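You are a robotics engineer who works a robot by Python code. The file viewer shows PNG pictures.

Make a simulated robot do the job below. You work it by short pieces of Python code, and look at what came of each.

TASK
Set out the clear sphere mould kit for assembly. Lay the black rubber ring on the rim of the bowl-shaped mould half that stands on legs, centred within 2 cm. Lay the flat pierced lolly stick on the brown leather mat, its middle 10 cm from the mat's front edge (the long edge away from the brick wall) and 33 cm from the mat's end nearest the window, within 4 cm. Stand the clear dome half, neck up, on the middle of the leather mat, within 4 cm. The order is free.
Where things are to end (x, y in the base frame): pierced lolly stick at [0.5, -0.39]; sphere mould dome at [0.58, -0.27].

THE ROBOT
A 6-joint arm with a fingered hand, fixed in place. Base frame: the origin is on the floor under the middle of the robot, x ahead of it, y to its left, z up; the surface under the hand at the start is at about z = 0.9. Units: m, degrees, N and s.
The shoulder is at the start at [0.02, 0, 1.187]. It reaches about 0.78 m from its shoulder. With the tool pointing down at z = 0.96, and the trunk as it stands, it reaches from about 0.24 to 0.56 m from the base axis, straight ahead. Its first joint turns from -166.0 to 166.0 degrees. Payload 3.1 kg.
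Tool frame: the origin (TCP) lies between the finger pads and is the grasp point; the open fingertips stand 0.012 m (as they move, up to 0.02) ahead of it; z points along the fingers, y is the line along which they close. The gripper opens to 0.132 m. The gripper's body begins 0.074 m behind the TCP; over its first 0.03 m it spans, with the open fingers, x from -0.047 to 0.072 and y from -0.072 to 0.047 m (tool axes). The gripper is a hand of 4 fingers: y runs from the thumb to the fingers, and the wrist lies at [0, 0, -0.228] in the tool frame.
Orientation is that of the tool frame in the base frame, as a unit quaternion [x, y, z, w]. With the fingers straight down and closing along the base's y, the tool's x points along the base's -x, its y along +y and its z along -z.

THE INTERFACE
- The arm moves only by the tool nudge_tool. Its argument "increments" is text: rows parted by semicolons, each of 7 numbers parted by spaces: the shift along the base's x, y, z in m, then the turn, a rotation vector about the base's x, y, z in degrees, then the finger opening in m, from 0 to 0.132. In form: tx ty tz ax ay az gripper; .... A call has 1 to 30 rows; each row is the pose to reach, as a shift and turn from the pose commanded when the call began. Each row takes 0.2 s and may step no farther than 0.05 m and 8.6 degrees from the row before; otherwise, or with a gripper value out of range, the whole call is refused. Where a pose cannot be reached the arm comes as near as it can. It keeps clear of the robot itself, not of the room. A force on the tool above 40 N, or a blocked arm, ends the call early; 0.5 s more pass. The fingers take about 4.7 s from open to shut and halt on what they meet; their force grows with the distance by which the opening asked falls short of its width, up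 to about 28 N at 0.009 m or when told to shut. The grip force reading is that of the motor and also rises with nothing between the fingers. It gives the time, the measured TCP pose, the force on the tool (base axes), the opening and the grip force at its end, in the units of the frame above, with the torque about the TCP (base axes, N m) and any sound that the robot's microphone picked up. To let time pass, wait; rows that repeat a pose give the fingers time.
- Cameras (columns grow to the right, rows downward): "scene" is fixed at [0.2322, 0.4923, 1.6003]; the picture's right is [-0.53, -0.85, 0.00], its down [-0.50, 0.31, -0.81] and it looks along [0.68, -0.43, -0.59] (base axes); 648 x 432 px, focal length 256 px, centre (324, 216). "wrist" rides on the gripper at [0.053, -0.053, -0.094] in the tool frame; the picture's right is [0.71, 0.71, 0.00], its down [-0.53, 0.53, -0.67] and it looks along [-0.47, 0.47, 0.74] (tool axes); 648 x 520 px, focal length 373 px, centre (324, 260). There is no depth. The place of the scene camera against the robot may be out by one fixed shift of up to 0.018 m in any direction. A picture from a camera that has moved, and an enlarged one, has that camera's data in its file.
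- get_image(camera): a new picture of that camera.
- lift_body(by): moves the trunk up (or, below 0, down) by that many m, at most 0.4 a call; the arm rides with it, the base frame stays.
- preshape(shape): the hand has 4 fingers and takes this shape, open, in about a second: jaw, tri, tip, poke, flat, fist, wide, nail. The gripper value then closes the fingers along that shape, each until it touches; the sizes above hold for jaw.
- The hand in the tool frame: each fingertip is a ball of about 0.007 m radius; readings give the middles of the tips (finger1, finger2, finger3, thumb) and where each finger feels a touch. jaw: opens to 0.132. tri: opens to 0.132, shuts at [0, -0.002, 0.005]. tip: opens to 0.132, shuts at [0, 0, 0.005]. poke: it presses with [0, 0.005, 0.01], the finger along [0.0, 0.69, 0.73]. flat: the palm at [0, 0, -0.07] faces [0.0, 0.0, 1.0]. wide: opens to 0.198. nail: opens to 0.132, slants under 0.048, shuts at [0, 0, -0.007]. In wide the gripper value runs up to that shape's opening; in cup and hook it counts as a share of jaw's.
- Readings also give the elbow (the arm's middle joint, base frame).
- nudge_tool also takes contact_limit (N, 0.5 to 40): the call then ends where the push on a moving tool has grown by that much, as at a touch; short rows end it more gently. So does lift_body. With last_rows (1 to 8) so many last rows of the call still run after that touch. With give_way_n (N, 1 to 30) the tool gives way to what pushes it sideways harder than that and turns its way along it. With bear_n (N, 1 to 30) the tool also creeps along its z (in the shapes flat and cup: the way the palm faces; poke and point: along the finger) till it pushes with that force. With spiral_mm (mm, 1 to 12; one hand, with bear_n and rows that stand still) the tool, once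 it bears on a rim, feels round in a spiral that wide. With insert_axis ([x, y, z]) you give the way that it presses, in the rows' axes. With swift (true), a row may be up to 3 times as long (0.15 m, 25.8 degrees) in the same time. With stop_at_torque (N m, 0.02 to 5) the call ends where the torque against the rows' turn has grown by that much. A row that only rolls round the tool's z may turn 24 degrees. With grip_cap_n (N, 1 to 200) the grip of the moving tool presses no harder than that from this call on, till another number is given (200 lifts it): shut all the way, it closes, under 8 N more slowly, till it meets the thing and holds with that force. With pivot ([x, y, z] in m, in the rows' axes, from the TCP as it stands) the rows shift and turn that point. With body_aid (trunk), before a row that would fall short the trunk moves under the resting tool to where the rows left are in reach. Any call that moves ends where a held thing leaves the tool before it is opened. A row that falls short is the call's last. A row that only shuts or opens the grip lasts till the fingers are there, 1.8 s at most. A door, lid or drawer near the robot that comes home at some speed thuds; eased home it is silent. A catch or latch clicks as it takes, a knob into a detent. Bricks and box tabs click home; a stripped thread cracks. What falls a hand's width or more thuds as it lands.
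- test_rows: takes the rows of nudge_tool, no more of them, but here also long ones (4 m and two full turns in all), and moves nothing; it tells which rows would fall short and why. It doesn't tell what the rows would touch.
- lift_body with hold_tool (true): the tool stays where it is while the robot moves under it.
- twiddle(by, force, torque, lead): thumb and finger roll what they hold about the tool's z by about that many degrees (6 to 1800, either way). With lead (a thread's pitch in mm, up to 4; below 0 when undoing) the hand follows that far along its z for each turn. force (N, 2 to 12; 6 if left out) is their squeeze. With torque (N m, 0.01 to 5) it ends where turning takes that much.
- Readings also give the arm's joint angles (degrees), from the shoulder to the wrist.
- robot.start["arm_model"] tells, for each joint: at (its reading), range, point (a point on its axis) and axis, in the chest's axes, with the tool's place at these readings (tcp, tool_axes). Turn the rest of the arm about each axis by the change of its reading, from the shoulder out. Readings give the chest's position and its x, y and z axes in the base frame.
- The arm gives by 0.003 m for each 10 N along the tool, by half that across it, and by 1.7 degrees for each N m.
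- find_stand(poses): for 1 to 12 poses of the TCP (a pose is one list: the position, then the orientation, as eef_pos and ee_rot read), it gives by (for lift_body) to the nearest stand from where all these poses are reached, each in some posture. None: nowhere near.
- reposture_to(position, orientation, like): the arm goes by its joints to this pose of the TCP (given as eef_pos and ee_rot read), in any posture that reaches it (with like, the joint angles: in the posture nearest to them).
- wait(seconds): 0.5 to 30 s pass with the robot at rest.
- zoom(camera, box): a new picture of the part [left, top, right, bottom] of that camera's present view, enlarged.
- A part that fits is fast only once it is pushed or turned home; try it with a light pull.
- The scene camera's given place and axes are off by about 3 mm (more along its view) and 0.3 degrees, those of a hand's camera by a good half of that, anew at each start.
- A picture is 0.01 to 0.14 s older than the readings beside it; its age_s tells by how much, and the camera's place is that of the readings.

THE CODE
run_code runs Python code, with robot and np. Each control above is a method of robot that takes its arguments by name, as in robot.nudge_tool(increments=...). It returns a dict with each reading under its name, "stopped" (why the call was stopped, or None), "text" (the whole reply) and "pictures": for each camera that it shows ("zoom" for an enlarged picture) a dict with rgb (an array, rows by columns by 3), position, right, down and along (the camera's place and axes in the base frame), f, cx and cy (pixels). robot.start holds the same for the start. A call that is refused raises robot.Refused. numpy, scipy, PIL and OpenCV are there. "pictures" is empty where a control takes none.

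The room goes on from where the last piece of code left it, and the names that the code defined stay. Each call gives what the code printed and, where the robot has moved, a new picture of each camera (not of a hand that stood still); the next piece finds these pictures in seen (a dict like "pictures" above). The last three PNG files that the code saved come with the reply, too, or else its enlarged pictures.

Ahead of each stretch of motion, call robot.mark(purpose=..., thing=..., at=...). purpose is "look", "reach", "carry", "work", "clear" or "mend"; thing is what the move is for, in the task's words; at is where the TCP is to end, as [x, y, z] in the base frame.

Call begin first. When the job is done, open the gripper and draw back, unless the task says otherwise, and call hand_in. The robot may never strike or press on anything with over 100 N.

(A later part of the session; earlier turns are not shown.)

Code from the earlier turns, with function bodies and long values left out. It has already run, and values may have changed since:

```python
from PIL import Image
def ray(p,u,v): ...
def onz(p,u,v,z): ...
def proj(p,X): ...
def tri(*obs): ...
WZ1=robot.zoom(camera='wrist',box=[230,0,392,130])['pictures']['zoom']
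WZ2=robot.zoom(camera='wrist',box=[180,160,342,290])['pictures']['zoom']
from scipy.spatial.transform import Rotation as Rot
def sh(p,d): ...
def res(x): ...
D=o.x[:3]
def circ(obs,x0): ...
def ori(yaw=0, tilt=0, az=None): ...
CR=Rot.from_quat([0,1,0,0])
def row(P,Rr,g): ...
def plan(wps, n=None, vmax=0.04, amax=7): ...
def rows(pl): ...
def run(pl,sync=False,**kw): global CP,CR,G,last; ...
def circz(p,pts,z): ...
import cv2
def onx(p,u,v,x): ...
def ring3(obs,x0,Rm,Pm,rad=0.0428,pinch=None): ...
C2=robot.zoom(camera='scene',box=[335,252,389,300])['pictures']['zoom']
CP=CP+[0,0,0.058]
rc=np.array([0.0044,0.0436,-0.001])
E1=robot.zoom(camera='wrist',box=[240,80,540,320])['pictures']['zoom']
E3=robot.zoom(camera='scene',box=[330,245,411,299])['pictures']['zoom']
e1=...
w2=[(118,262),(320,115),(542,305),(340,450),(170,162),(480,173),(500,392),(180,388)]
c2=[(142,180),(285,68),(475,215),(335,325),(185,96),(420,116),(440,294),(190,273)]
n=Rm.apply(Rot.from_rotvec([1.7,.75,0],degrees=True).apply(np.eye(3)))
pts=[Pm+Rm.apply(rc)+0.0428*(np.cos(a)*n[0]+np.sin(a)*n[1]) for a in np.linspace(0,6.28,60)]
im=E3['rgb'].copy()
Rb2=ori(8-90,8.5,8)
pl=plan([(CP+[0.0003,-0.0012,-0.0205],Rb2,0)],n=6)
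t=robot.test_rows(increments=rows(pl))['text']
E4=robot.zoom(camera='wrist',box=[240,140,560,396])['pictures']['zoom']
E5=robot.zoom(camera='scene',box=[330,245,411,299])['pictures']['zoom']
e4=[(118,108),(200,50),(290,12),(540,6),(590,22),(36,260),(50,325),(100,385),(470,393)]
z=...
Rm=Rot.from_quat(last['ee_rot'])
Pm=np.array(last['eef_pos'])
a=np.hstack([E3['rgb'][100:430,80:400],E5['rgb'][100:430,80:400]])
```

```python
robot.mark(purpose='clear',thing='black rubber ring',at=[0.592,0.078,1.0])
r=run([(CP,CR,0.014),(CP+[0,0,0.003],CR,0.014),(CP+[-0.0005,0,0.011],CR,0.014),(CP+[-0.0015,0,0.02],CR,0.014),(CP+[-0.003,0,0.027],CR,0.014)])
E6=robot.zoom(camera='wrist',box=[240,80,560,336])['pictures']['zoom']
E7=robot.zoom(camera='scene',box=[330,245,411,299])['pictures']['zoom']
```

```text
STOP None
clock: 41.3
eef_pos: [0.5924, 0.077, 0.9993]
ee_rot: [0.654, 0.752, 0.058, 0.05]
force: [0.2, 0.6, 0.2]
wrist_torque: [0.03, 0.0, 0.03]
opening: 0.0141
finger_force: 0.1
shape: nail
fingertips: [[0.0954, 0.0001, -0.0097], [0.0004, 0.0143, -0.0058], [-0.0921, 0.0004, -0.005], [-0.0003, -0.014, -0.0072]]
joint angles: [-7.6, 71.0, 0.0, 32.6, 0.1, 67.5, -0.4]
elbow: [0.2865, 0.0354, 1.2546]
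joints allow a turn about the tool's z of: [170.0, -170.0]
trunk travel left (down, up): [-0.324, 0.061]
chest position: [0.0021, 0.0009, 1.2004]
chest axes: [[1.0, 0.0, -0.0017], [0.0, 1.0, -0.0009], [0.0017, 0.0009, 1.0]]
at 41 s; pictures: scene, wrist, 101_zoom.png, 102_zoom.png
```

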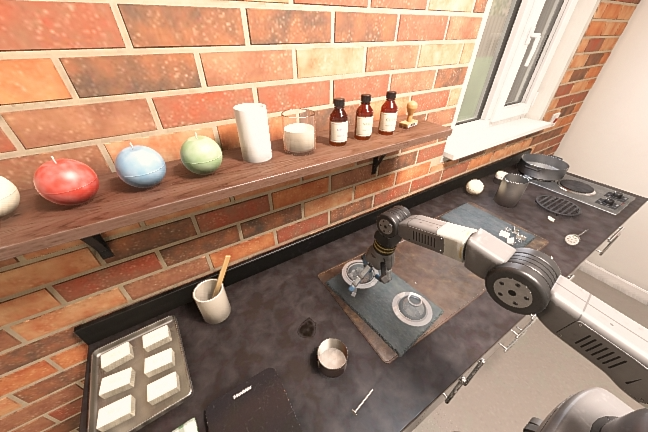

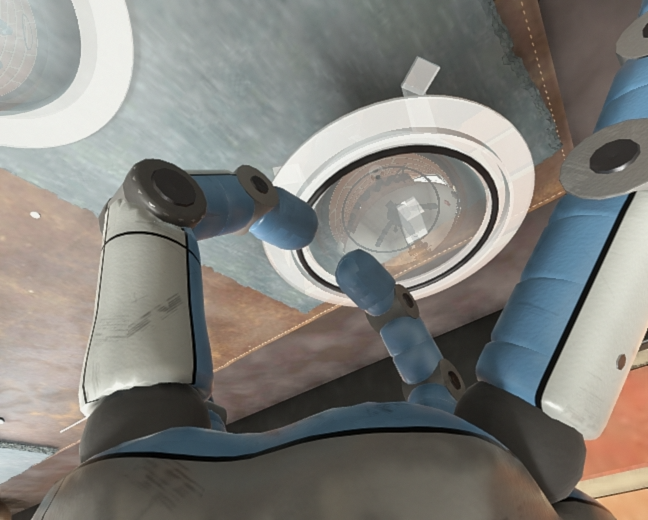

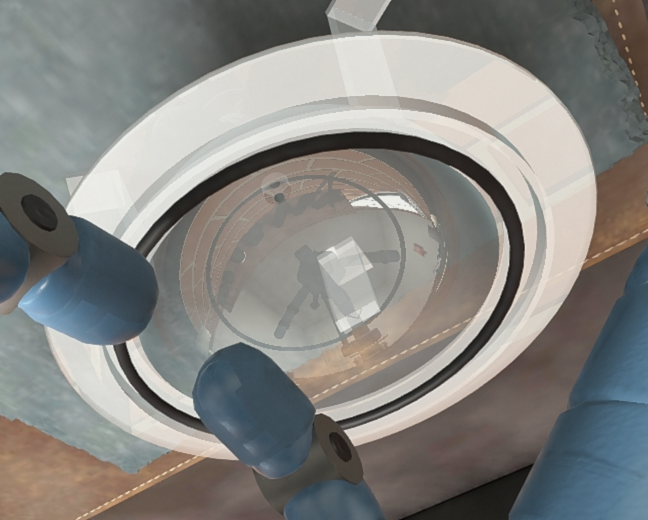

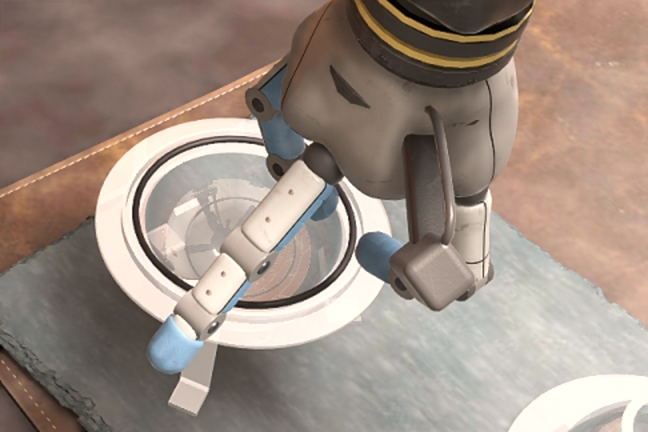

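```python
W8=seen['wrist']
F1=robot.zoom(camera='scene',box=[382,286,442,330])['pictures']['zoom']
F2=robot.zoom(camera='wrist',box=[0,0,200,160])['pictures']['zoom']
```

```text
at 41 s; pictures: 104_zoom.png, 105_zoom.png
```

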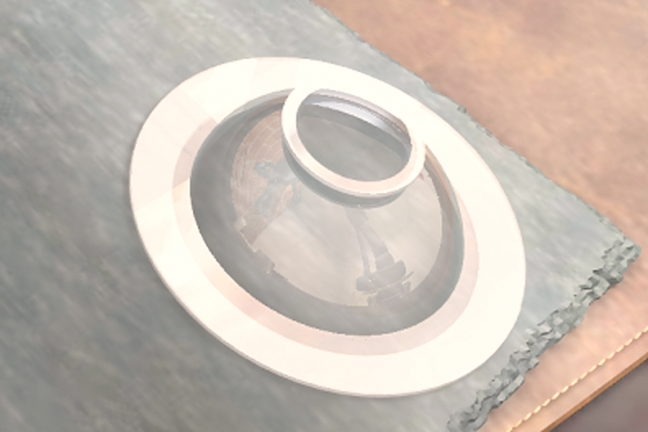

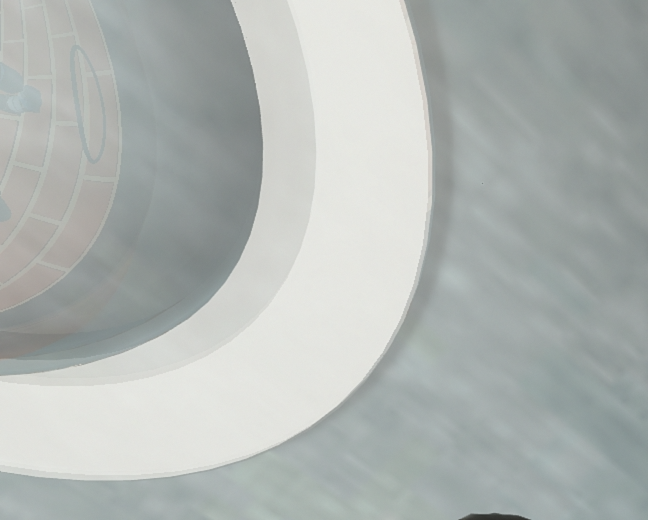

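```python
fl=circ([(F2,[(405,5),(430,170),(410,300),(350,397),(250,457),(100,478),(5,470)]),(WZ1,[(62,190),(575,190),(320,478),(123,0),(512,0),(130,385),(500,395)]),(sh(F1,D),[(130,180),(270,57),(526,265),(385,395),(165,95),(490,345),(220,326),(440,112)])],[.475,.009,.917,.059]);print('flange',fl)
nk=circ([(WZ1,[(216,270),(313,163),(412,270),(314,378)]),(sh(F1,D),[(281,120),(426,155),(368,195),(335,79)])],[.475,.009,.957,.02]);print('neck outer',nk)
print('neck inner',circ([(WZ1,[(227,270),(313,176),(402,270),(314,366)]),(sh(F1,D),[(289,122),(418,153),(366,189),(338,87)])],[.475,.009,.957,.02]))
c=fl[0]
def drawc(im,p,C,r,col):
    P=np.array([[C[0]+r*np.cos(a),C[1]+r*np.sin(a),C[2]] for a in np.linspace(0,6.28,70)])
    for q in proj(p,P): cv2.circle(im,(int(round(q[0])),int(round(q[1]))),1,col,-1)
im=F1['rgb'].copy();p=sh(F1,D)
drawc(im,p,c[:3],c[3],(255,0,0));drawc(im,p,c[:3],.0405,(255,0,0));drawc(im,p,[c[0],c[1],nk[0][2]],nk[0][3],(0,0,255));drawc(im,p,[c[0],c[1],nk[0][2]-0.007],.019,(0,150,0))
Image.fromarray(im).resize((1296,864)).save('ov.png')
DT=np.array([0.578,-0.268]);azT=np.degrees(np.arctan2(DT[1],DT[0]-.019));print(azT)
for t in (17,18,19,20,21):
    print(t,robot.test_rows(increments=row([*DT,0.947],ori(azT,t),0)+';'+row([*DT,0.985],ori(azT,t),0))['text'])
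```

```text
flange (array([0.4774, 0.0087, 0.918 , 0.0595]), array([ 2.8,  2.7,  2.6,  2.2,  1.1, -0.5, -1.2, -2.1,  1.6, -2. , -0.5,
        3. , -2.2, -0.7, -1.4, -0.6,  0.3, -0.1, -0.9, -1.9, -4.2,  1.7]))
neck outer (array([0.4754, 0.009 , 0.9602, 0.0207]), array([-0.4,  0.7,  0.4, -0.4,  0.7, -0.3, -0.7,  0. ]))
neck inner (array([0.4753, 0.0091, 0.9598, 0.0183]), array([-0.2,  0.6,  0.5, -0.4,  0.7, -0.2, -0.8, -0.2]))
-25.61434267480748
17 would fall short: row 1, 2 (row 1: the arm is stretched; short by 0.012 m and 2.0 degrees; no clear posture reaches the last pose from here; it does with the tool turned by [-6.0, -14.0, 0.0] degrees about the base axes; with body_aid the robot looks for a place from which the rows are in reach)
fingertips at the last pose, as now bent (base frame): [[0.494, -0.227, 0.965], [0.584, -0.255, 0.989], [0.657, -0.305, 1.015], [0.571, -0.28, 0.99]]
18 every row is in reach
fingertips at the last pose, as now bent (base frame): [[0.494, -0.227, 0.963], [0.583, -0.255, 0.989], [0.657, -0.305, 1.016], [0.571, -0.28, 0.99]]
19 every row is in reach
fingertips at the last pose, as now bent (base frame): [[0.494, -0.227, 0.961], [0.583, -0.255, 0.989], [0.656, -0.305, 1.018], [0.571, -0.28, 0.99]]
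20 every row is in reach
fingertips at the last pose, as now bent (base frame): [[0.495, -0.228, 0.96], [0.583, -0.254, 0.989], [0.655, -0.305, 1.019], [0.571, -0.28, 0.99]]
21 every row is in reach
fingertips at the last pose, as now bent (base frame): [[0.495, -0.228, 0.958], [0.583, -0.254, 0.989], [0.655, -0.304, 1.021], [0.571, -0.28, 0.99]]
at 41 s; pictures: scene, wrist, ov.png
```

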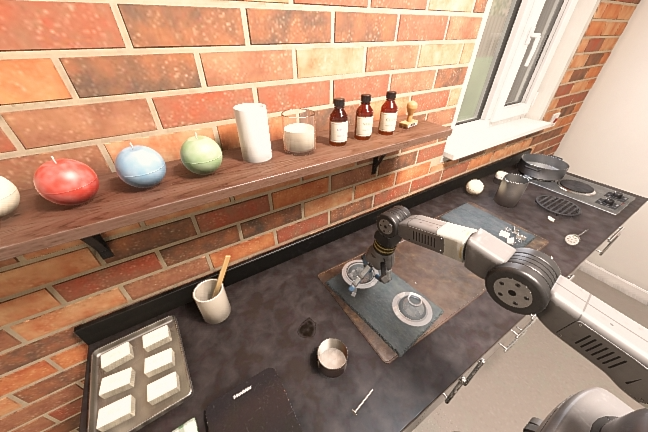

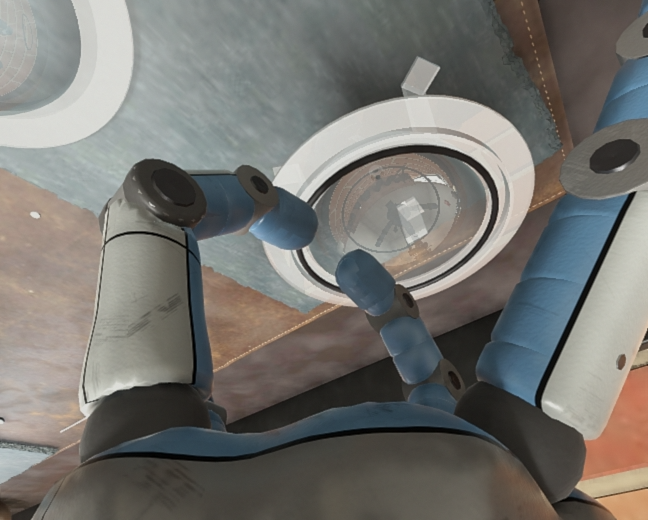

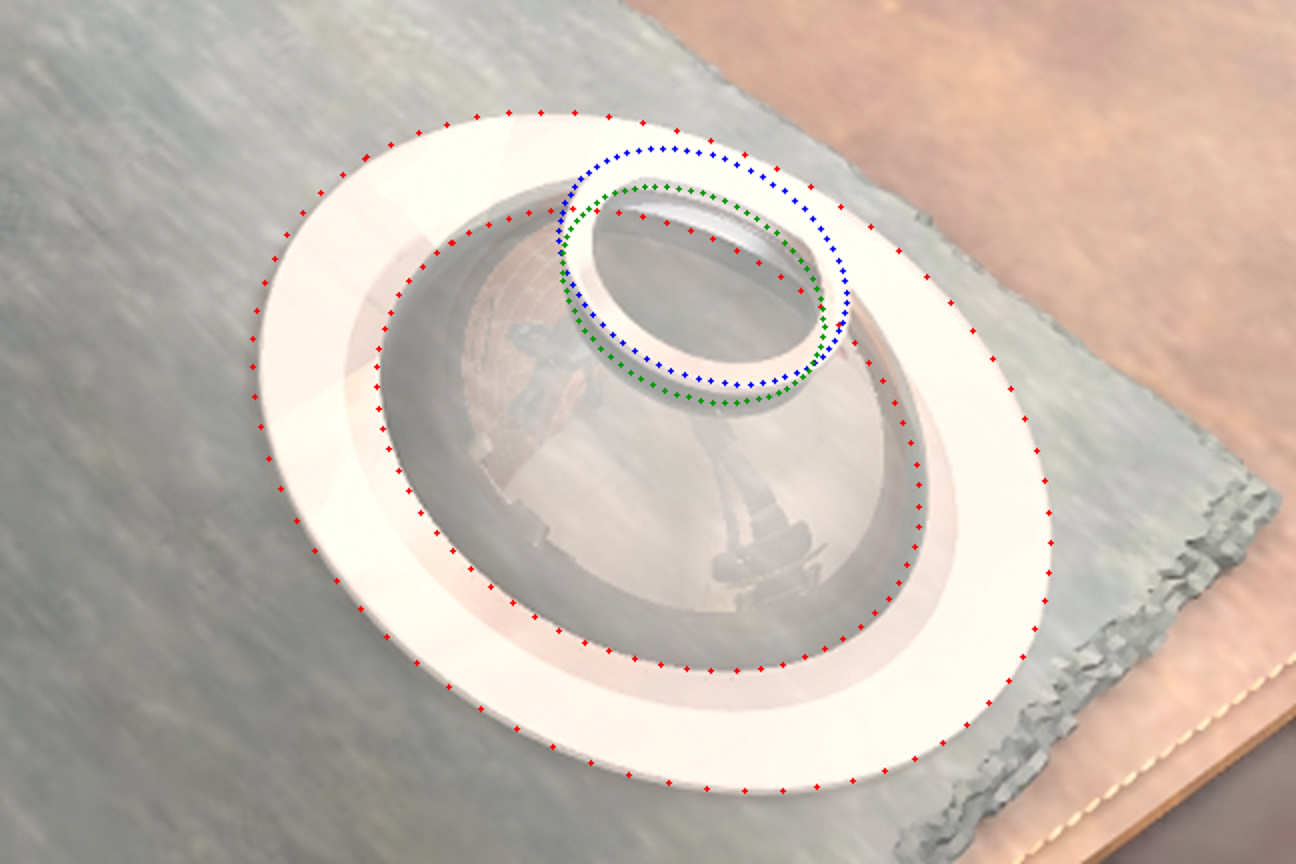

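```python
robot.mark(purpose='reach',thing='sphere mould dome',at=[0.474,0.009,0.96])
r=robot.preshape(shape='tip');print(r['text']);G=0.132
Rd=ori(0,19)
pl=plan([([0.55,0.055,1.04],ori(-50,12,5),0.1),([0.475,0.015,1.03],ori(-8,18,0),0.07),([0.468,0.009,0.99],Rd,0.062)],n=18)
t=robot.test_rows(increments=rows(pl))['text'];print(t)
if t.startswith('every'): r=run(pl)
```

```text
clock: 42.2
eef_pos: [0.5923, 0.077, 0.9989]
ee_rot: [0.655, 0.752, 0.057, 0.05]
force: [-0.3, -0.1, 0.7]
wrist_torque: [0.0, 0.03, -0.02]
opening: 0.1289
finger_force: 0.0
shape: tip
fingertips: [[0.0954, 0.0001, -0.0097], [-0.0001, 0.072, 0.006], [-0.0921, 0.0004, -0.005], [0.0001, -0.0708, 0.0062]]
joint angles: [-7.6, 71.0, 0.0, 32.6, 0.1, 67.5, -0.4]
elbow: [0.2865, 0.0354, 1.2546]
trunk travel left (down, up): [-0.324, 0.061]
chest position: [0.0021, 0.0009, 1.2004]
chest axes: [[1.0, 0.0, -0.0017], [0.0, 1.0, -0.0009], [0.0017, 0.0009, 1.0]]
every row is in reach
fingertips at the last pose, as now bent (base frame): [[0.375, 0.009, 0.966], [0.471, 0.081, 0.983], [0.554, 0.009, 1.023], [0.471, -0.062, 0.983]]
STOP None
clock: 46.4
eef_pos: [0.4683, 0.0092, 0.9893]
ee_rot: [0.001, 0.986, -0.002, 0.167]
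force: [0.5, 0.2, 0.0]
wrist_torque: [-0.01, 0.0, 0.0]
opening: 0.0614
finger_force: 0.1
shape: tip
fingertips: [[0.0922, -0.0003, -0.0053], [0.0003, 0.0368, 0.0051], [-0.0941, 0.0002, -0.0081], [0.0001, -0.0367, 0.0052]]
joint angles: [-1.4, 35.5, 0.0, 108.6, -2.2, 16.8, -86.4]
elbow: [0.2048, 0.006, 1.4052]
joints allow a turn about the tool's z of: [260.0, -80.0]
trunk travel left (down, up): [-0.324, 0.061]
chest position: [0.0033, 0.0008, 1.1998]
chest axes: [[1.0, 0.0, -0.0012], [0.0, 1.0, -0.0008], [0.0012, 0.0008, 1.0]]
at 46 s; pictures: scene, wrist
```

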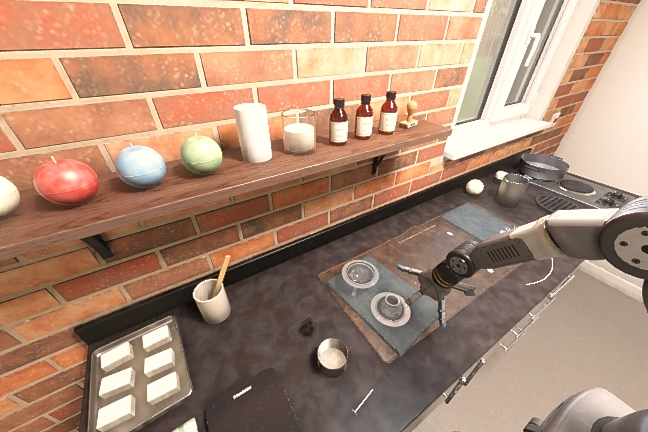

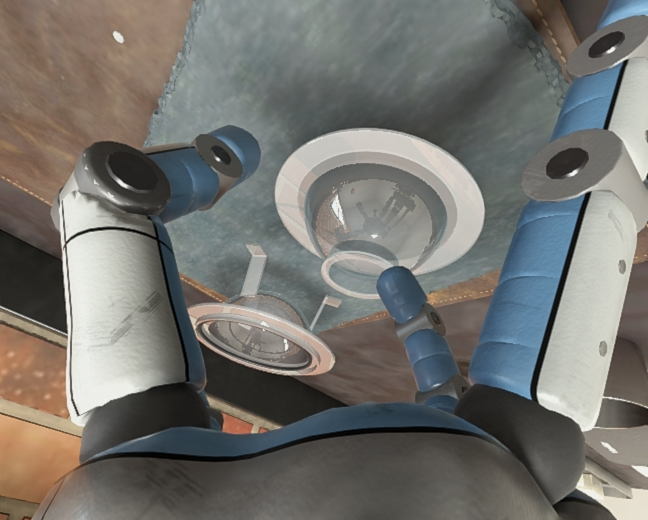

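```python
W9=seen['wrist']
G1=robot.zoom(camera='wrist',box=[260,115,500,307])['pictures']['zoom']
G2=robot.zoom(camera='scene',box=[335,255,443,333])['pictures']['zoom']
G3=robot.zoom(camera='scene',box=[310,200,550,370])['pictures']['zoom']
```

```text
at 46 s; pictures: 116_zoom.png, 117_zoom.png, 118_zoom.png
```

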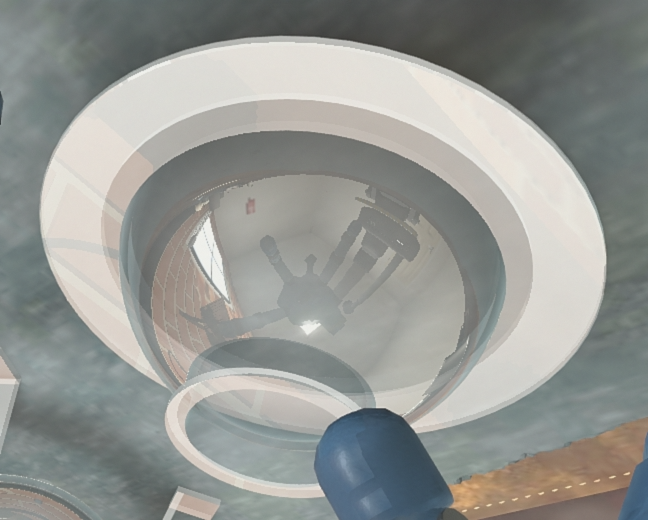

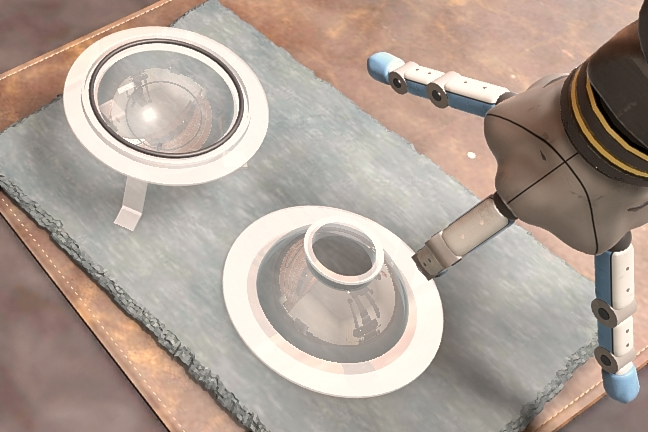

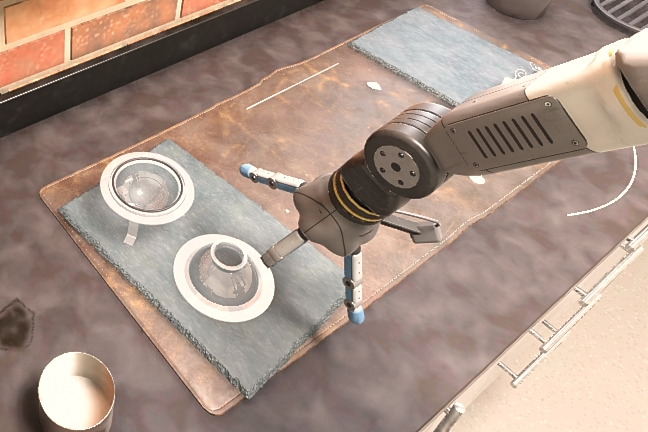

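```python
g1=[(40,215),(90,105),(290,38),(480,100),(580,195),(606,275),(570,365),(460,422),(90,325)]
g2=[(222,278),(310,205),(443,320),(355,397),(250,222),(420,372),(262,362)]
print('flange',circ([(G1,g1),(sh(G2,D),g2)],[.5,.06,.917,.059]))
n1=[(165,420),(185,385),(245,368),(310,379),(355,402),(185,457),(240,487),(310,497)]
n2=[(303,243),(336,216),(384,257),(350,285)]
print('neck',circ([(G1,n1),(sh(G2,D),n2)],[.5,.06,.957,.02]))
for z in (.912,.914,.916,.918): print(z,circz(G1,g1,z)[0],circz(sh(G2,D),g2,z)[0])
for z in (.954,.956,.958,.96): print(z,circz(G1,n1,z)[0],circz(sh(G2,D),n2,z)[0])
for z in (.946,.948,.95,.952): print('neck base',z,circz(G1,[(188,375),(215,346),(265,337),(320,350),(360,377),(375,402)],z)[0])
```

```text
flange (array([0.5114, 0.0652, 0.9164, 0.0591]), array([-1.1, -0.4,  1. , -0.7, -0.4,  0.6,  1.3, -0.8, -2. , -0.1,  1.5,
        0.7, -0.5,  1.7, -0.6, -0.2]))
neck (array([0.5105, 0.0646, 0.9571, 0.0213]), array([-1.1, -0.9,  0.4,  0.8,  0.9, -0.4,  0.1,  0.3,  0.1,  1.7, -0.5,
       -1.4]))
0.912 [0.5142 0.0686 0.0603] [0.514  0.0616 0.06  ]
0.914 [0.5125 0.067  0.0595] [0.5132 0.0628 0.0598]
0.916 [0.5107 0.0655 0.0587] [0.5124 0.064  0.0596]
0.918 [0.509  0.064  0.0579] [0.5116 0.0653 0.0594]
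0.954 [0.5133 0.0686 0.0222] [0.5131 0.0618 0.0214]
0.956 [0.5109 0.0665 0.0218] [0.5123 0.0631 0.0213]
0.958 [0.5085 0.0644 0.0214] [0.5114 0.0644 0.0213]
0.96 [0.5062 0.0622 0.0209] [0.5105 0.0657 0.0212]
neck base 0.946 [0.5117 0.0663 0.0186]
neck base 0.948 [0.5096 0.0644 0.0183]
neck base 0.95 [0.5074 0.0625 0.018 ]
neck base 0.952 [0.5052 0.0606 0.0177]
at 46 s; pictures: none, as the robot has not moved
```

```python
Rd=ori(-25.6,19.5)
ball=np.array([0.5105,0.0652,0.9535])
Pg=ball-Rd.apply([0,0,0.005]);print(Pg)
robot.mark(purpose='reach',thing='sphere mould dome',at=list(Pg))
pl=plan([(Pg+[-0.004,-0.001,0.026],ori(-25,19.5),0.062),(Pg,Rd,0.062)],n=11)
t=robot.test_rows(increments=rows(pl))['text'];print(t)
if t.startswith('every'): r=run(pl)
H1=robot.zoom(camera='wrist',box=[200,110,460,318])['pictures']['zoom']
H2=robot.zoom(camera='scene',box=[355,275,436,329])['pictures']['zoom']
```

```text
[0.509  0.0659 0.9582]
every row is in reach
fingertips at the last pose, as now bent (base frame): [[0.43, 0.104, 0.93], [0.528, 0.099, 0.952], [0.588, 0.029, 0.995], [0.496, 0.032, 0.952]]
STOP None
clock: 49.0
eef_pos: [0.5107, 0.0666, 0.9569]
ee_rot: [0.219, 0.961, -0.04, 0.162]
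force: [0.5, 0.6, -0.5]
wrist_torque: [-0.02, -0.04, 0.0]
opening: 0.0619
finger_force: 0.1
shape: tip
fingertips: [[0.0922, -0.0003, -0.0053], [0.0003, 0.0368, 0.0051], [-0.0941, 0.0002, -0.0081], [-0.001, -0.0383, 0.0048]]
joint angles: [-13.2, 49.1, 0.0, 89.7, -26.0, 28.6, -29.6]
elbow: [0.2413, 0.0513, 1.3556]
joints allow a turn about the tool's z of: [200.0, -140.0]
trunk travel left (down, up): [-0.324, 0.061]
chest position: [0.0036, 0.0011, 1.1998]
chest axes: [[1.0, 0.0, -0.0015], [0.0, 1.0, -0.001], [0.0015, 0.001, 1.0]]
at 49 s; pictures: scene, wrist, 121_zoom.png, 122_zoom.png
```

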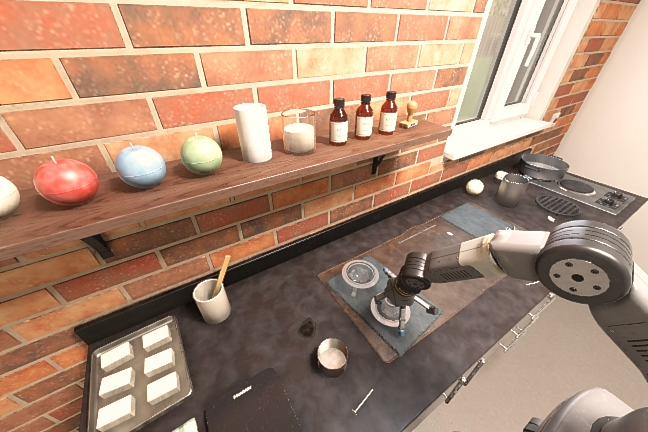

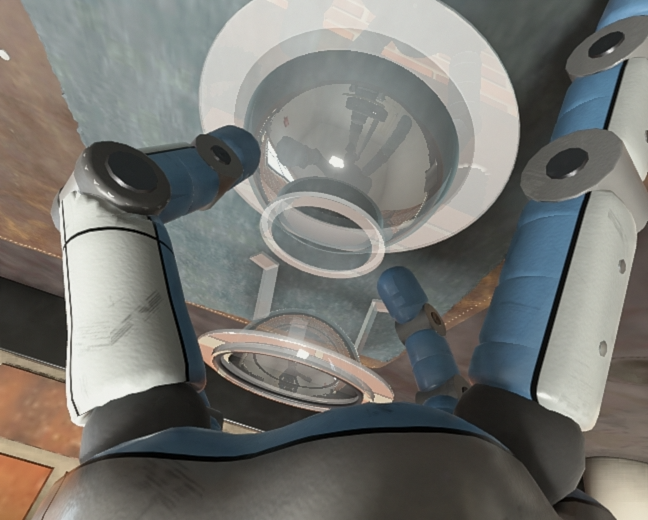

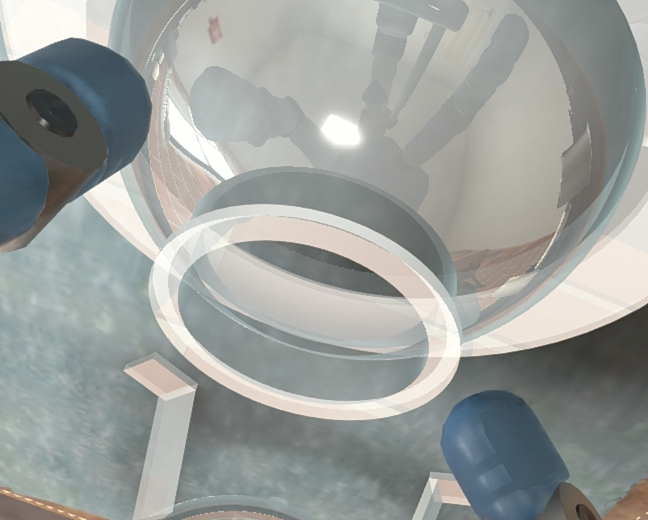

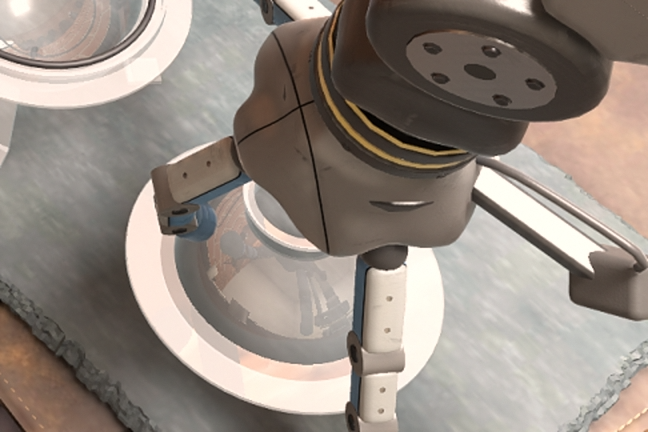

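```python
n3=[(149,288),(175,235),(260,205),(350,221),(425,268),(462,345),(435,400),(350,420),(250,398),(178,348)]
cn=circ([(G1,n1),(H1,n3)],[.51,.065,.957,.02]);print(cn)
Rm=Rot.from_quat(last['ee_rot']);Pm=np.array(last['eef_pos'])
ft=[Pm+Rm.apply(t) for t in last['fingertips']];mid=(ft[1]+ft[3])/2;print(ft,mid)
ef=np.array([np.cos(np.radians(-25.6)),np.sin(np.radians(-25.6))]);el=np.array([-ef[1],ef[0]])
for z in (.955,.956,.957,.958,.959):
    c=circz(H1,n3,z)[0];print(z,c,'fwd',(c[:2]-mid[:2])@ef,'left',(c[:2]-mid[:2])@el)
print(proj(H1,np.array(ft)))
```

```text
(array([0.5131, 0.0675, 0.9549, 0.0218]), array([-0.8, -0.4,  0.9,  1.1,  1. , -0.3, -0.2, -0.1, -0.3, -0.9, -0.3,
       -0.2, -0.7, -0.9,  0.3,  0.7,  0.9,  0.3]))
[array([0.4305, 0.1048, 0.9316]), array([0.5279, 0.0991, 0.9518]), array([0.5885, 0.0296, 0.9955]), array([0.4963, 0.031 , 0.9529])] [0.5121 0.065  0.9523]
0.955 [0.5136 0.0676 0.0216] fwd 0.0002844407067233213 left 0.0029223029031948
0.956 [0.5123 0.0674 0.0214] fwd -0.0008711536021056407 left 0.0021767734189109007
0.957 [0.5109 0.0672 0.0211] fwd -0.002026747910984638 left 0.0014312439346373911
0.958 [0.5096 0.067  0.0208] fwd -0.0031823422198098434 left 0.0006857144503554151
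0.959 [0.5082 0.0669 0.0205] fwd -0.004337936528694047 left -5.981503390697059e-05
[[1132.8389 -289.3627]
 [ 474.0166  436.06  ]
 [ -89.1655  659.8037]
 [  54.1158  116.4817]]
at 49 s; pictures: none, as the robot has not moved
```

```python
P1=CP+np.r_[-0.0014*ef+0.001*el,0.0004]
r=run([(P1,CR,0.056),(P1,CR,0.05),(P1,CR,0.0),(P1,CR,0.0)],grip_cap_n=5)
H3=robot.zoom(camera='wrist',box=[200,110,460,318])['pictures']['zoom']
```

```text
STOP None
clock: 51.3
eef_pos: [0.51, 0.069, 0.9582]
ee_rot: [0.218, 0.962, -0.037, 0.163]
force: [0.7, 0.1, 1.4]
mean force: [-0.22, -0.12, 0.6]
wrist_torque: [0.11, -0.06, 0.01]
opening: 0.0382
finger_force: 4.9
shape: tip
fingertips: [[0.0888, 0.0005, -0.0029], [-0.0003, 0.0252, 0.0055], [-0.0875, 0.0001, -0.0023], [-0.0002, -0.0262, 0.0052]]
touch: [-, [0.003, 0.023, 0.0107], -, [-0.0008, -0.0213, 0.0052]]
joint angles: [-13.3, 48.8, 0.0, 90.0, -25.9, 28.5, -29.5]
elbow: [0.2432, 0.0547, 1.3555]
joints allow a turn about the tool's z of: [200.0, -140.0]
trunk travel left (down, up): [-0.324, 0.061]
chest position: [0.0034, 0.0011, 1.1998]
chest axes: [[1.0, 0.0, -0.0013], [0.0, 1.0, -0.001], [0.0013, 0.001, 1.0]]
at 51 s; pictures: scene, wrist, 125_zoom.png
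```

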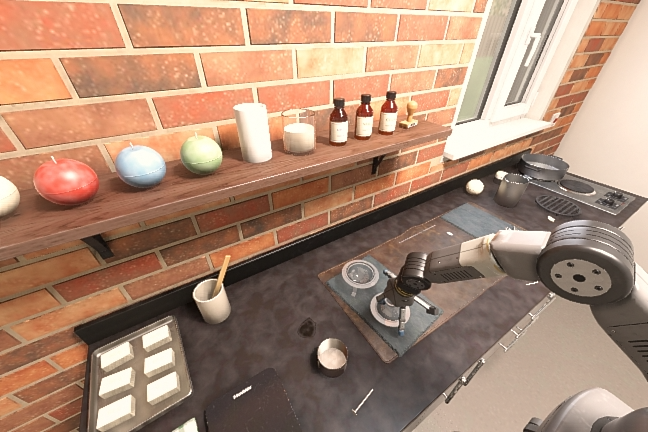

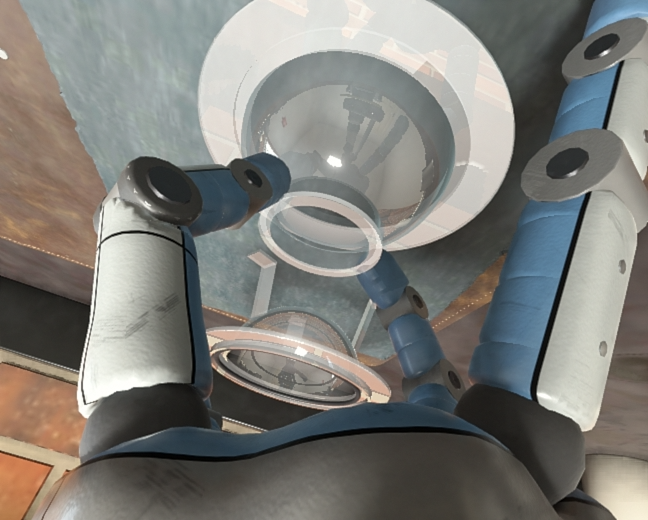

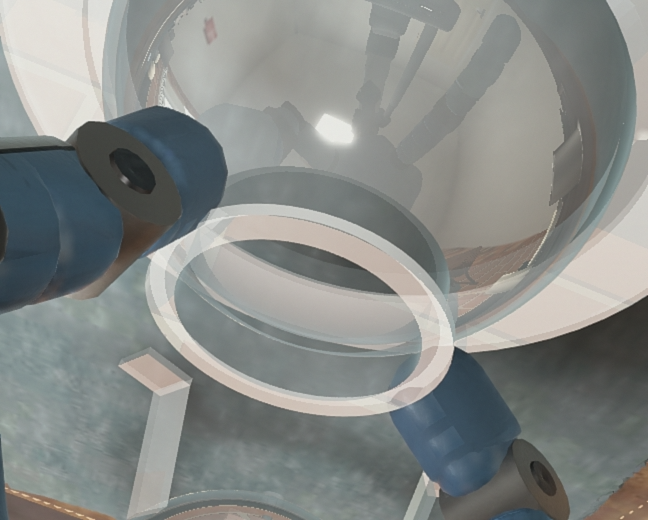

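```python
robot.mark(purpose='carry',thing='sphere mould dome',at=[0.577,-0.267,0.951])
r=run([(CP+[0,0,d],CR,0.0) for d in (0.002,0.006,0.012,0.019,0.026,0.03)])
H4=robot.zoom(camera='scene',box=[345,262,445,330])['pictures']['zoom']
```

```text
STOP None
clock: 53.0
eef_pos: [0.5085, 0.0666, 0.9871]
ee_rot: [0.218, 0.962, -0.04, 0.162]
force: [0.1, -0.7, -0.9]
wrist_torque: [0.01, -0.01, -0.03]
opening: 0.0366
finger_force: 2.9
shape: tip
fingertips: [[0.0852, 0.0, -0.0006], [-0.0003, 0.0252, 0.0055], [-0.0853, -0.0001, -0.0008], [-0.0007, -0.0241, 0.0043]]
touch: [-, [-0.0002, 0.0201, 0.0068], -, [-0.0003, -0.0193, 0.0057]]
joint angles: [-13.2, 44.8, 0.0, 90.3, -23.3, 31.9, -32.7]
elbow: [0.2317, 0.0488, 1.3695]
joints allow a turn about the tool's z of: [200.0, -140.0]
trunk travel left (down, up): [-0.324, 0.061]
chest position: [0.0036, 0.0011, 1.1998]
chest axes: [[1.0, 0.0, -0.0014], [0.0, 1.0, -0.001], [0.0014, 0.001, 1.0]]
at 53 s; pictures: scene, wrist, 128_zoom.png
```

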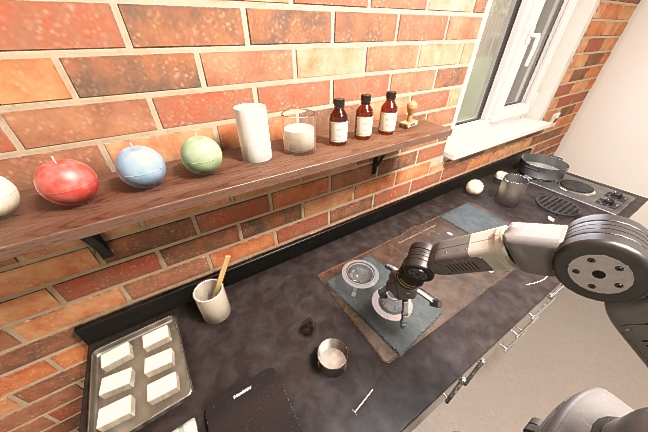

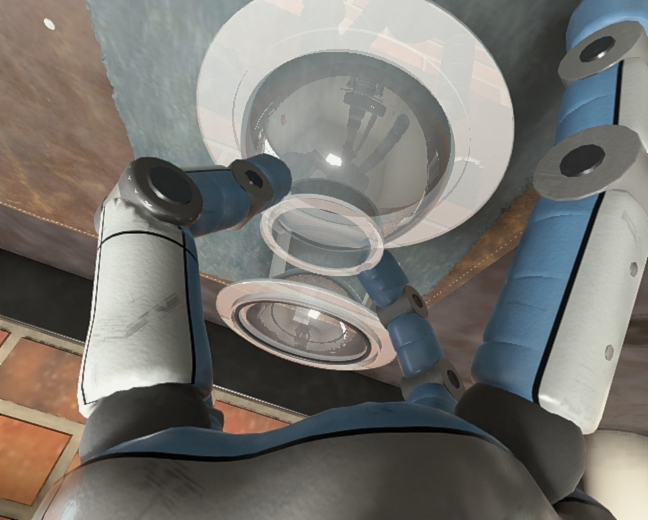

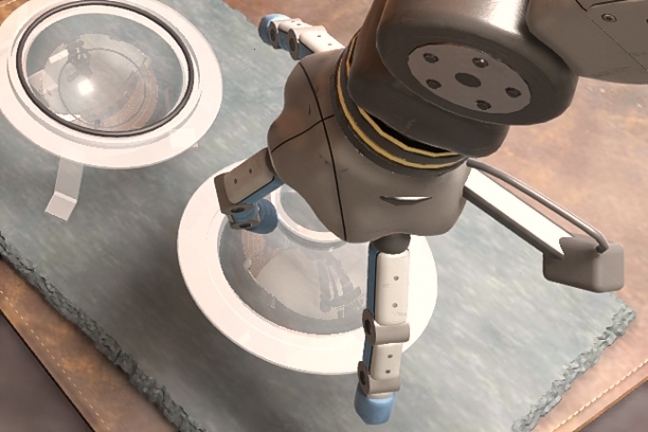

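```python
PT=np.array([0.5765,-0.268,0.962])
pl=plan([([0.518,-0.05,0.992],Rd,0),([0.566,-0.235,0.982],Rd,0),(PT,Rd,0)],n=20)
t=robot.test_rows(increments=rows(pl+[(PT+[0,0,-0.016],Rd,0)]))['text'];print(t)
if t.startswith('every'):
    r=run(pl)
    if not r['stopped'] and r['opening']>0.03:
        r=run([(CP+[0,0,-d],CR,0) for d in np.arange(1,9)*0.002],contact_limit=2)
H5=robot.zoom(camera='scene',box=[400,210,510,284])['pictures']['zoom']
```

```text
every row is in reach
fingertips at the last pose, as now bent (base frame): [[0.505, -0.233, 0.917], [0.59, -0.246, 0.939], [0.649, -0.302, 0.974], [0.568, -0.291, 0.939]]
STOP None
clock: 58.1
eef_pos: [0.578, -0.2692, 0.9588]
ee_rot: [0.218, 0.961, -0.04, 0.166]
force: [-0.4, -0.3, -1.0]
wrist_torque: [-0.04, -0.03, 0.02]
opening: 0.0367
finger_force: 2.7
shape: tip
fingertips: [[0.0857, -0.0005, -0.002], [-0.0003, 0.0252, 0.0055], [-0.0863, 0.0001, -0.0019], [-0.0007, -0.0241, 0.0043]]
touch: [-, [-0.0002, 0.02, 0.0059], -, [0.0002, -0.0207, 0.0051]]
joint angles: [25.8, 75.9, 0.0, 33.5, -0.2, 51.0, -90.1]
elbow: [0.2671, -0.1197, 1.2339]
joints allow a turn about the tool's z of: [260.0, -80.0]
trunk travel left (down, up): [-0.324, 0.061]
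chest position: [0.0023, 0.0006, 1.1995]
chest axes: [[1.0, 0.0, -0.0016], [0.0, 1.0, 0.0], [0.0016, 0.0, 1.0]]
STOP stopped in row 7: the force on the tool changed by as much as was asked; the commanded pose now lies on the row's line, as far along as the tool got
clock: 60.1
eef_pos: [0.5784, -0.2687, 0.9496]
ee_rot: [0.218, 0.961, -0.039, 0.166]
force: [0.1, 0.6, 0.4]
wrist_torque: [0.03, -0.01, -0.04]
opening: 0.0374
finger_force: 3.1
shape: tip
fingertips: [[0.0857, -0.0005, -0.002], [0.0005, 0.0244, 0.0058], [-0.0863, 0.0001, -0.0019], [-0.0002, -0.0268, 0.0051]]
touch: [-, [0.001, 0.0207, 0.0082], -, [-0.0007, -0.0213, 0.0044]]
joint angles: [25.7, 77.9, 0.0, 31.7, -0.2, 50.7, -90.0]
elbow: [0.2694, -0.1168, 1.2276]
joints allow a turn about the tool's z of: [260.0, -80.0]
trunk travel left (down, up): [-0.324, 0.061]
chest position: [0.0022, 0.0006, 1.1995]
chest axes: [[1.0, 0.0, -0.0015], [0.0, 1.0, 0.0], [0.0015, 0.0, 1.0]]
stopped in row 7: the force on the tool changed by as much as was asked; the commanded pose now lies on the row's line, as far along as the tool got
at 60 s; pictures: scene, wrist, 133_zoom.png
```

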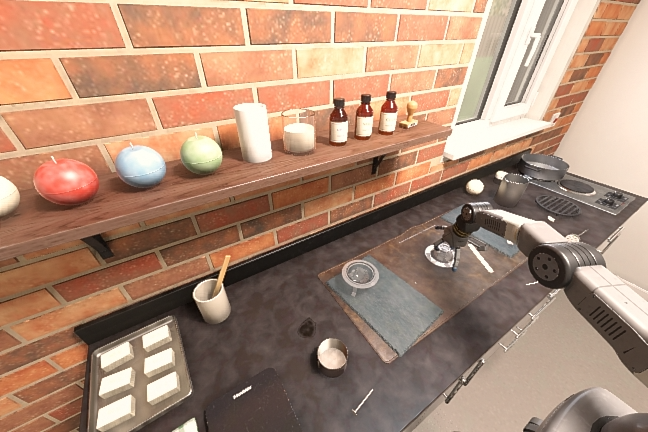

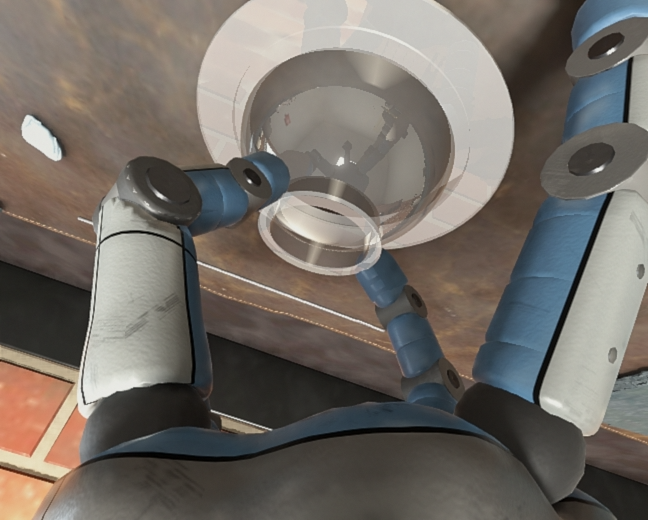

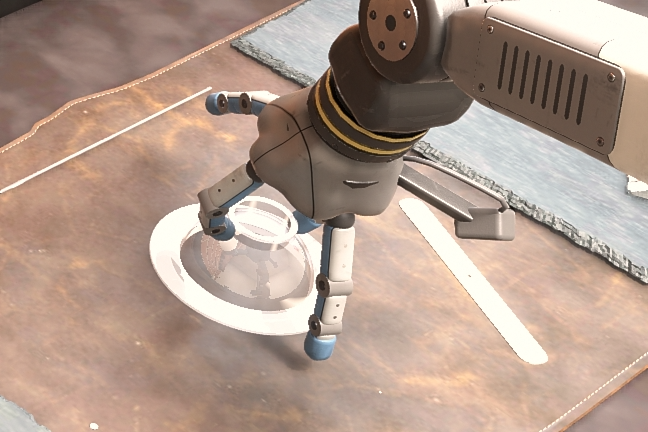

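```python
PE=np.array([0.49,-0.226,1.09])
robot.mark(purpose='clear',thing='sphere mould dome',at=list(PE))
G=0.062
pl=[(CP,CR,0.062)]+plan([(CP+[-0.01,0.005,0.04],CR,0.08),(PE,ori(-25.6,10),0.12)],n=10)
t=robot.test_rows(increments=rows(pl))['text'];print(t)
if t.startswith('every'): r=run(pl)
J1=robot.zoom(camera='scene',box=[400,210,510,284])['pictures']['zoom']
J2=robot.zoom(camera='scene',box=[335,252,389,300])['pictures']['zoom']
J3=robot.zoom(camera='scene',box=[310,200,550,370])['pictures']['zoom']
```

```text
every row is in reach
fingertips at the last pose, as now bent (base frame): [[0.412, -0.188, 1.077], [0.5, -0.204, 1.085], [0.565, -0.262, 1.107], [0.479, -0.249, 1.085]]
STOP None
clock: 63.7
eef_pos: [0.4881, -0.2232, 1.0897]
ee_rot: [0.221, 0.971, -0.017, 0.085]
force: [-0.2, -0.4, -0.4]
wrist_torque: [0.02, -0.02, 0.04]
opening: 0.1201
finger_force: 0.2
shape: tip
fingertips: [[0.0961, 0.0003, -0.009], [0.0, 0.0676, 0.005], [-0.0956, -0.0001, -0.0095], [-0.0006, -0.067, 0.0068]]
joint angles: [25.8, 43.7, 0.0, 66.0, 0.4, 60.4, -90.3]
elbow: [0.2161, -0.0913, 1.376]
joints allow a turn about the tool's z of: [260.0, -80.0]
trunk travel left (down, up): [-0.324, 0.061]
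chest position: [0.0021, 0.0007, 1.1995]
chest axes: [[1.0, 0.0, -0.0014], [0.0, 1.0, -0.0001], [0.0014, 0.0001, 1.0]]
at 64 s; pictures: scene, wrist, 137_zoom.png, 138_zoom.png, 139_zoom.png
```

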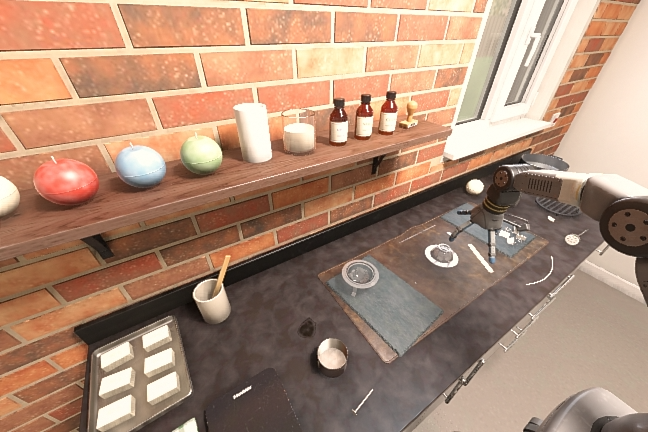

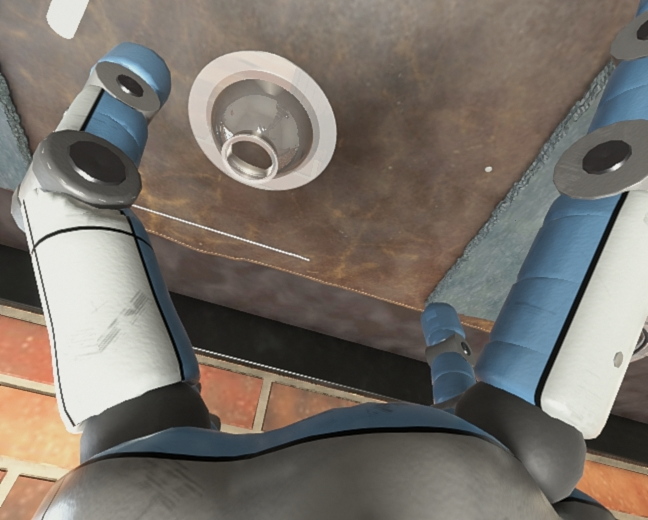

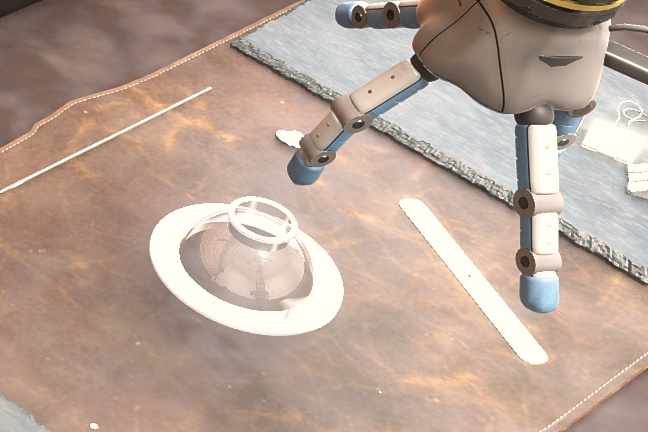

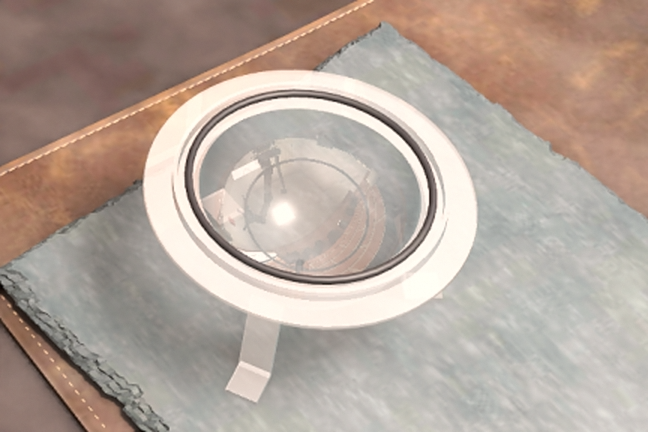

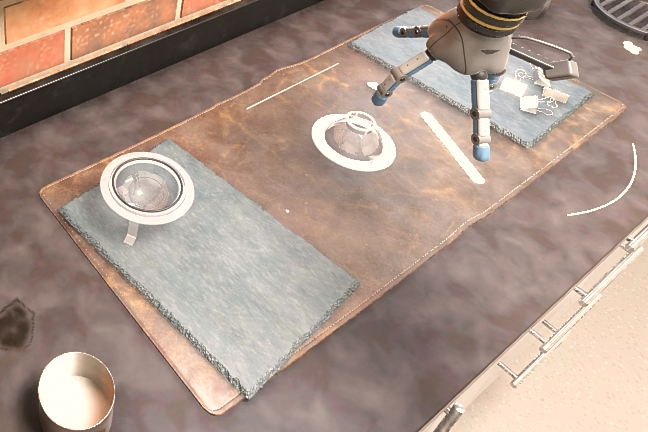

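```python
W10=seen['wrist']
print('dome',circz(W10,[(188,108),(250,51),(337,133),(277,190)],0.908)[0],circz(sh(J1,D),[(149,245),(205,203),(344,292),(285,335)],0.908)[0])
print('stick',onz(sh(J1,D),470,276,0.904))
print('ring',circz(sh(J2,D),[(190,170),(295,93),(433,205),(330,279)],0.971)[0],'rim',circz(sh(J2,D),[(143,182),(287,70),(477,217),(337,327)],0.97)[0])
```

```text
dome [ 0.5799 -0.2672  0.0594] [ 0.5793 -0.2664  0.0597]
stick [ 0.4975 -0.3865  0.904 ]
ring [0.6369 0.085  0.0432] rim [0.6347 0.0876 0.0591]
at 64 s; pictures: none, as the robot has not moved
```

Request:
hand_in()

```text
Handed in.
```

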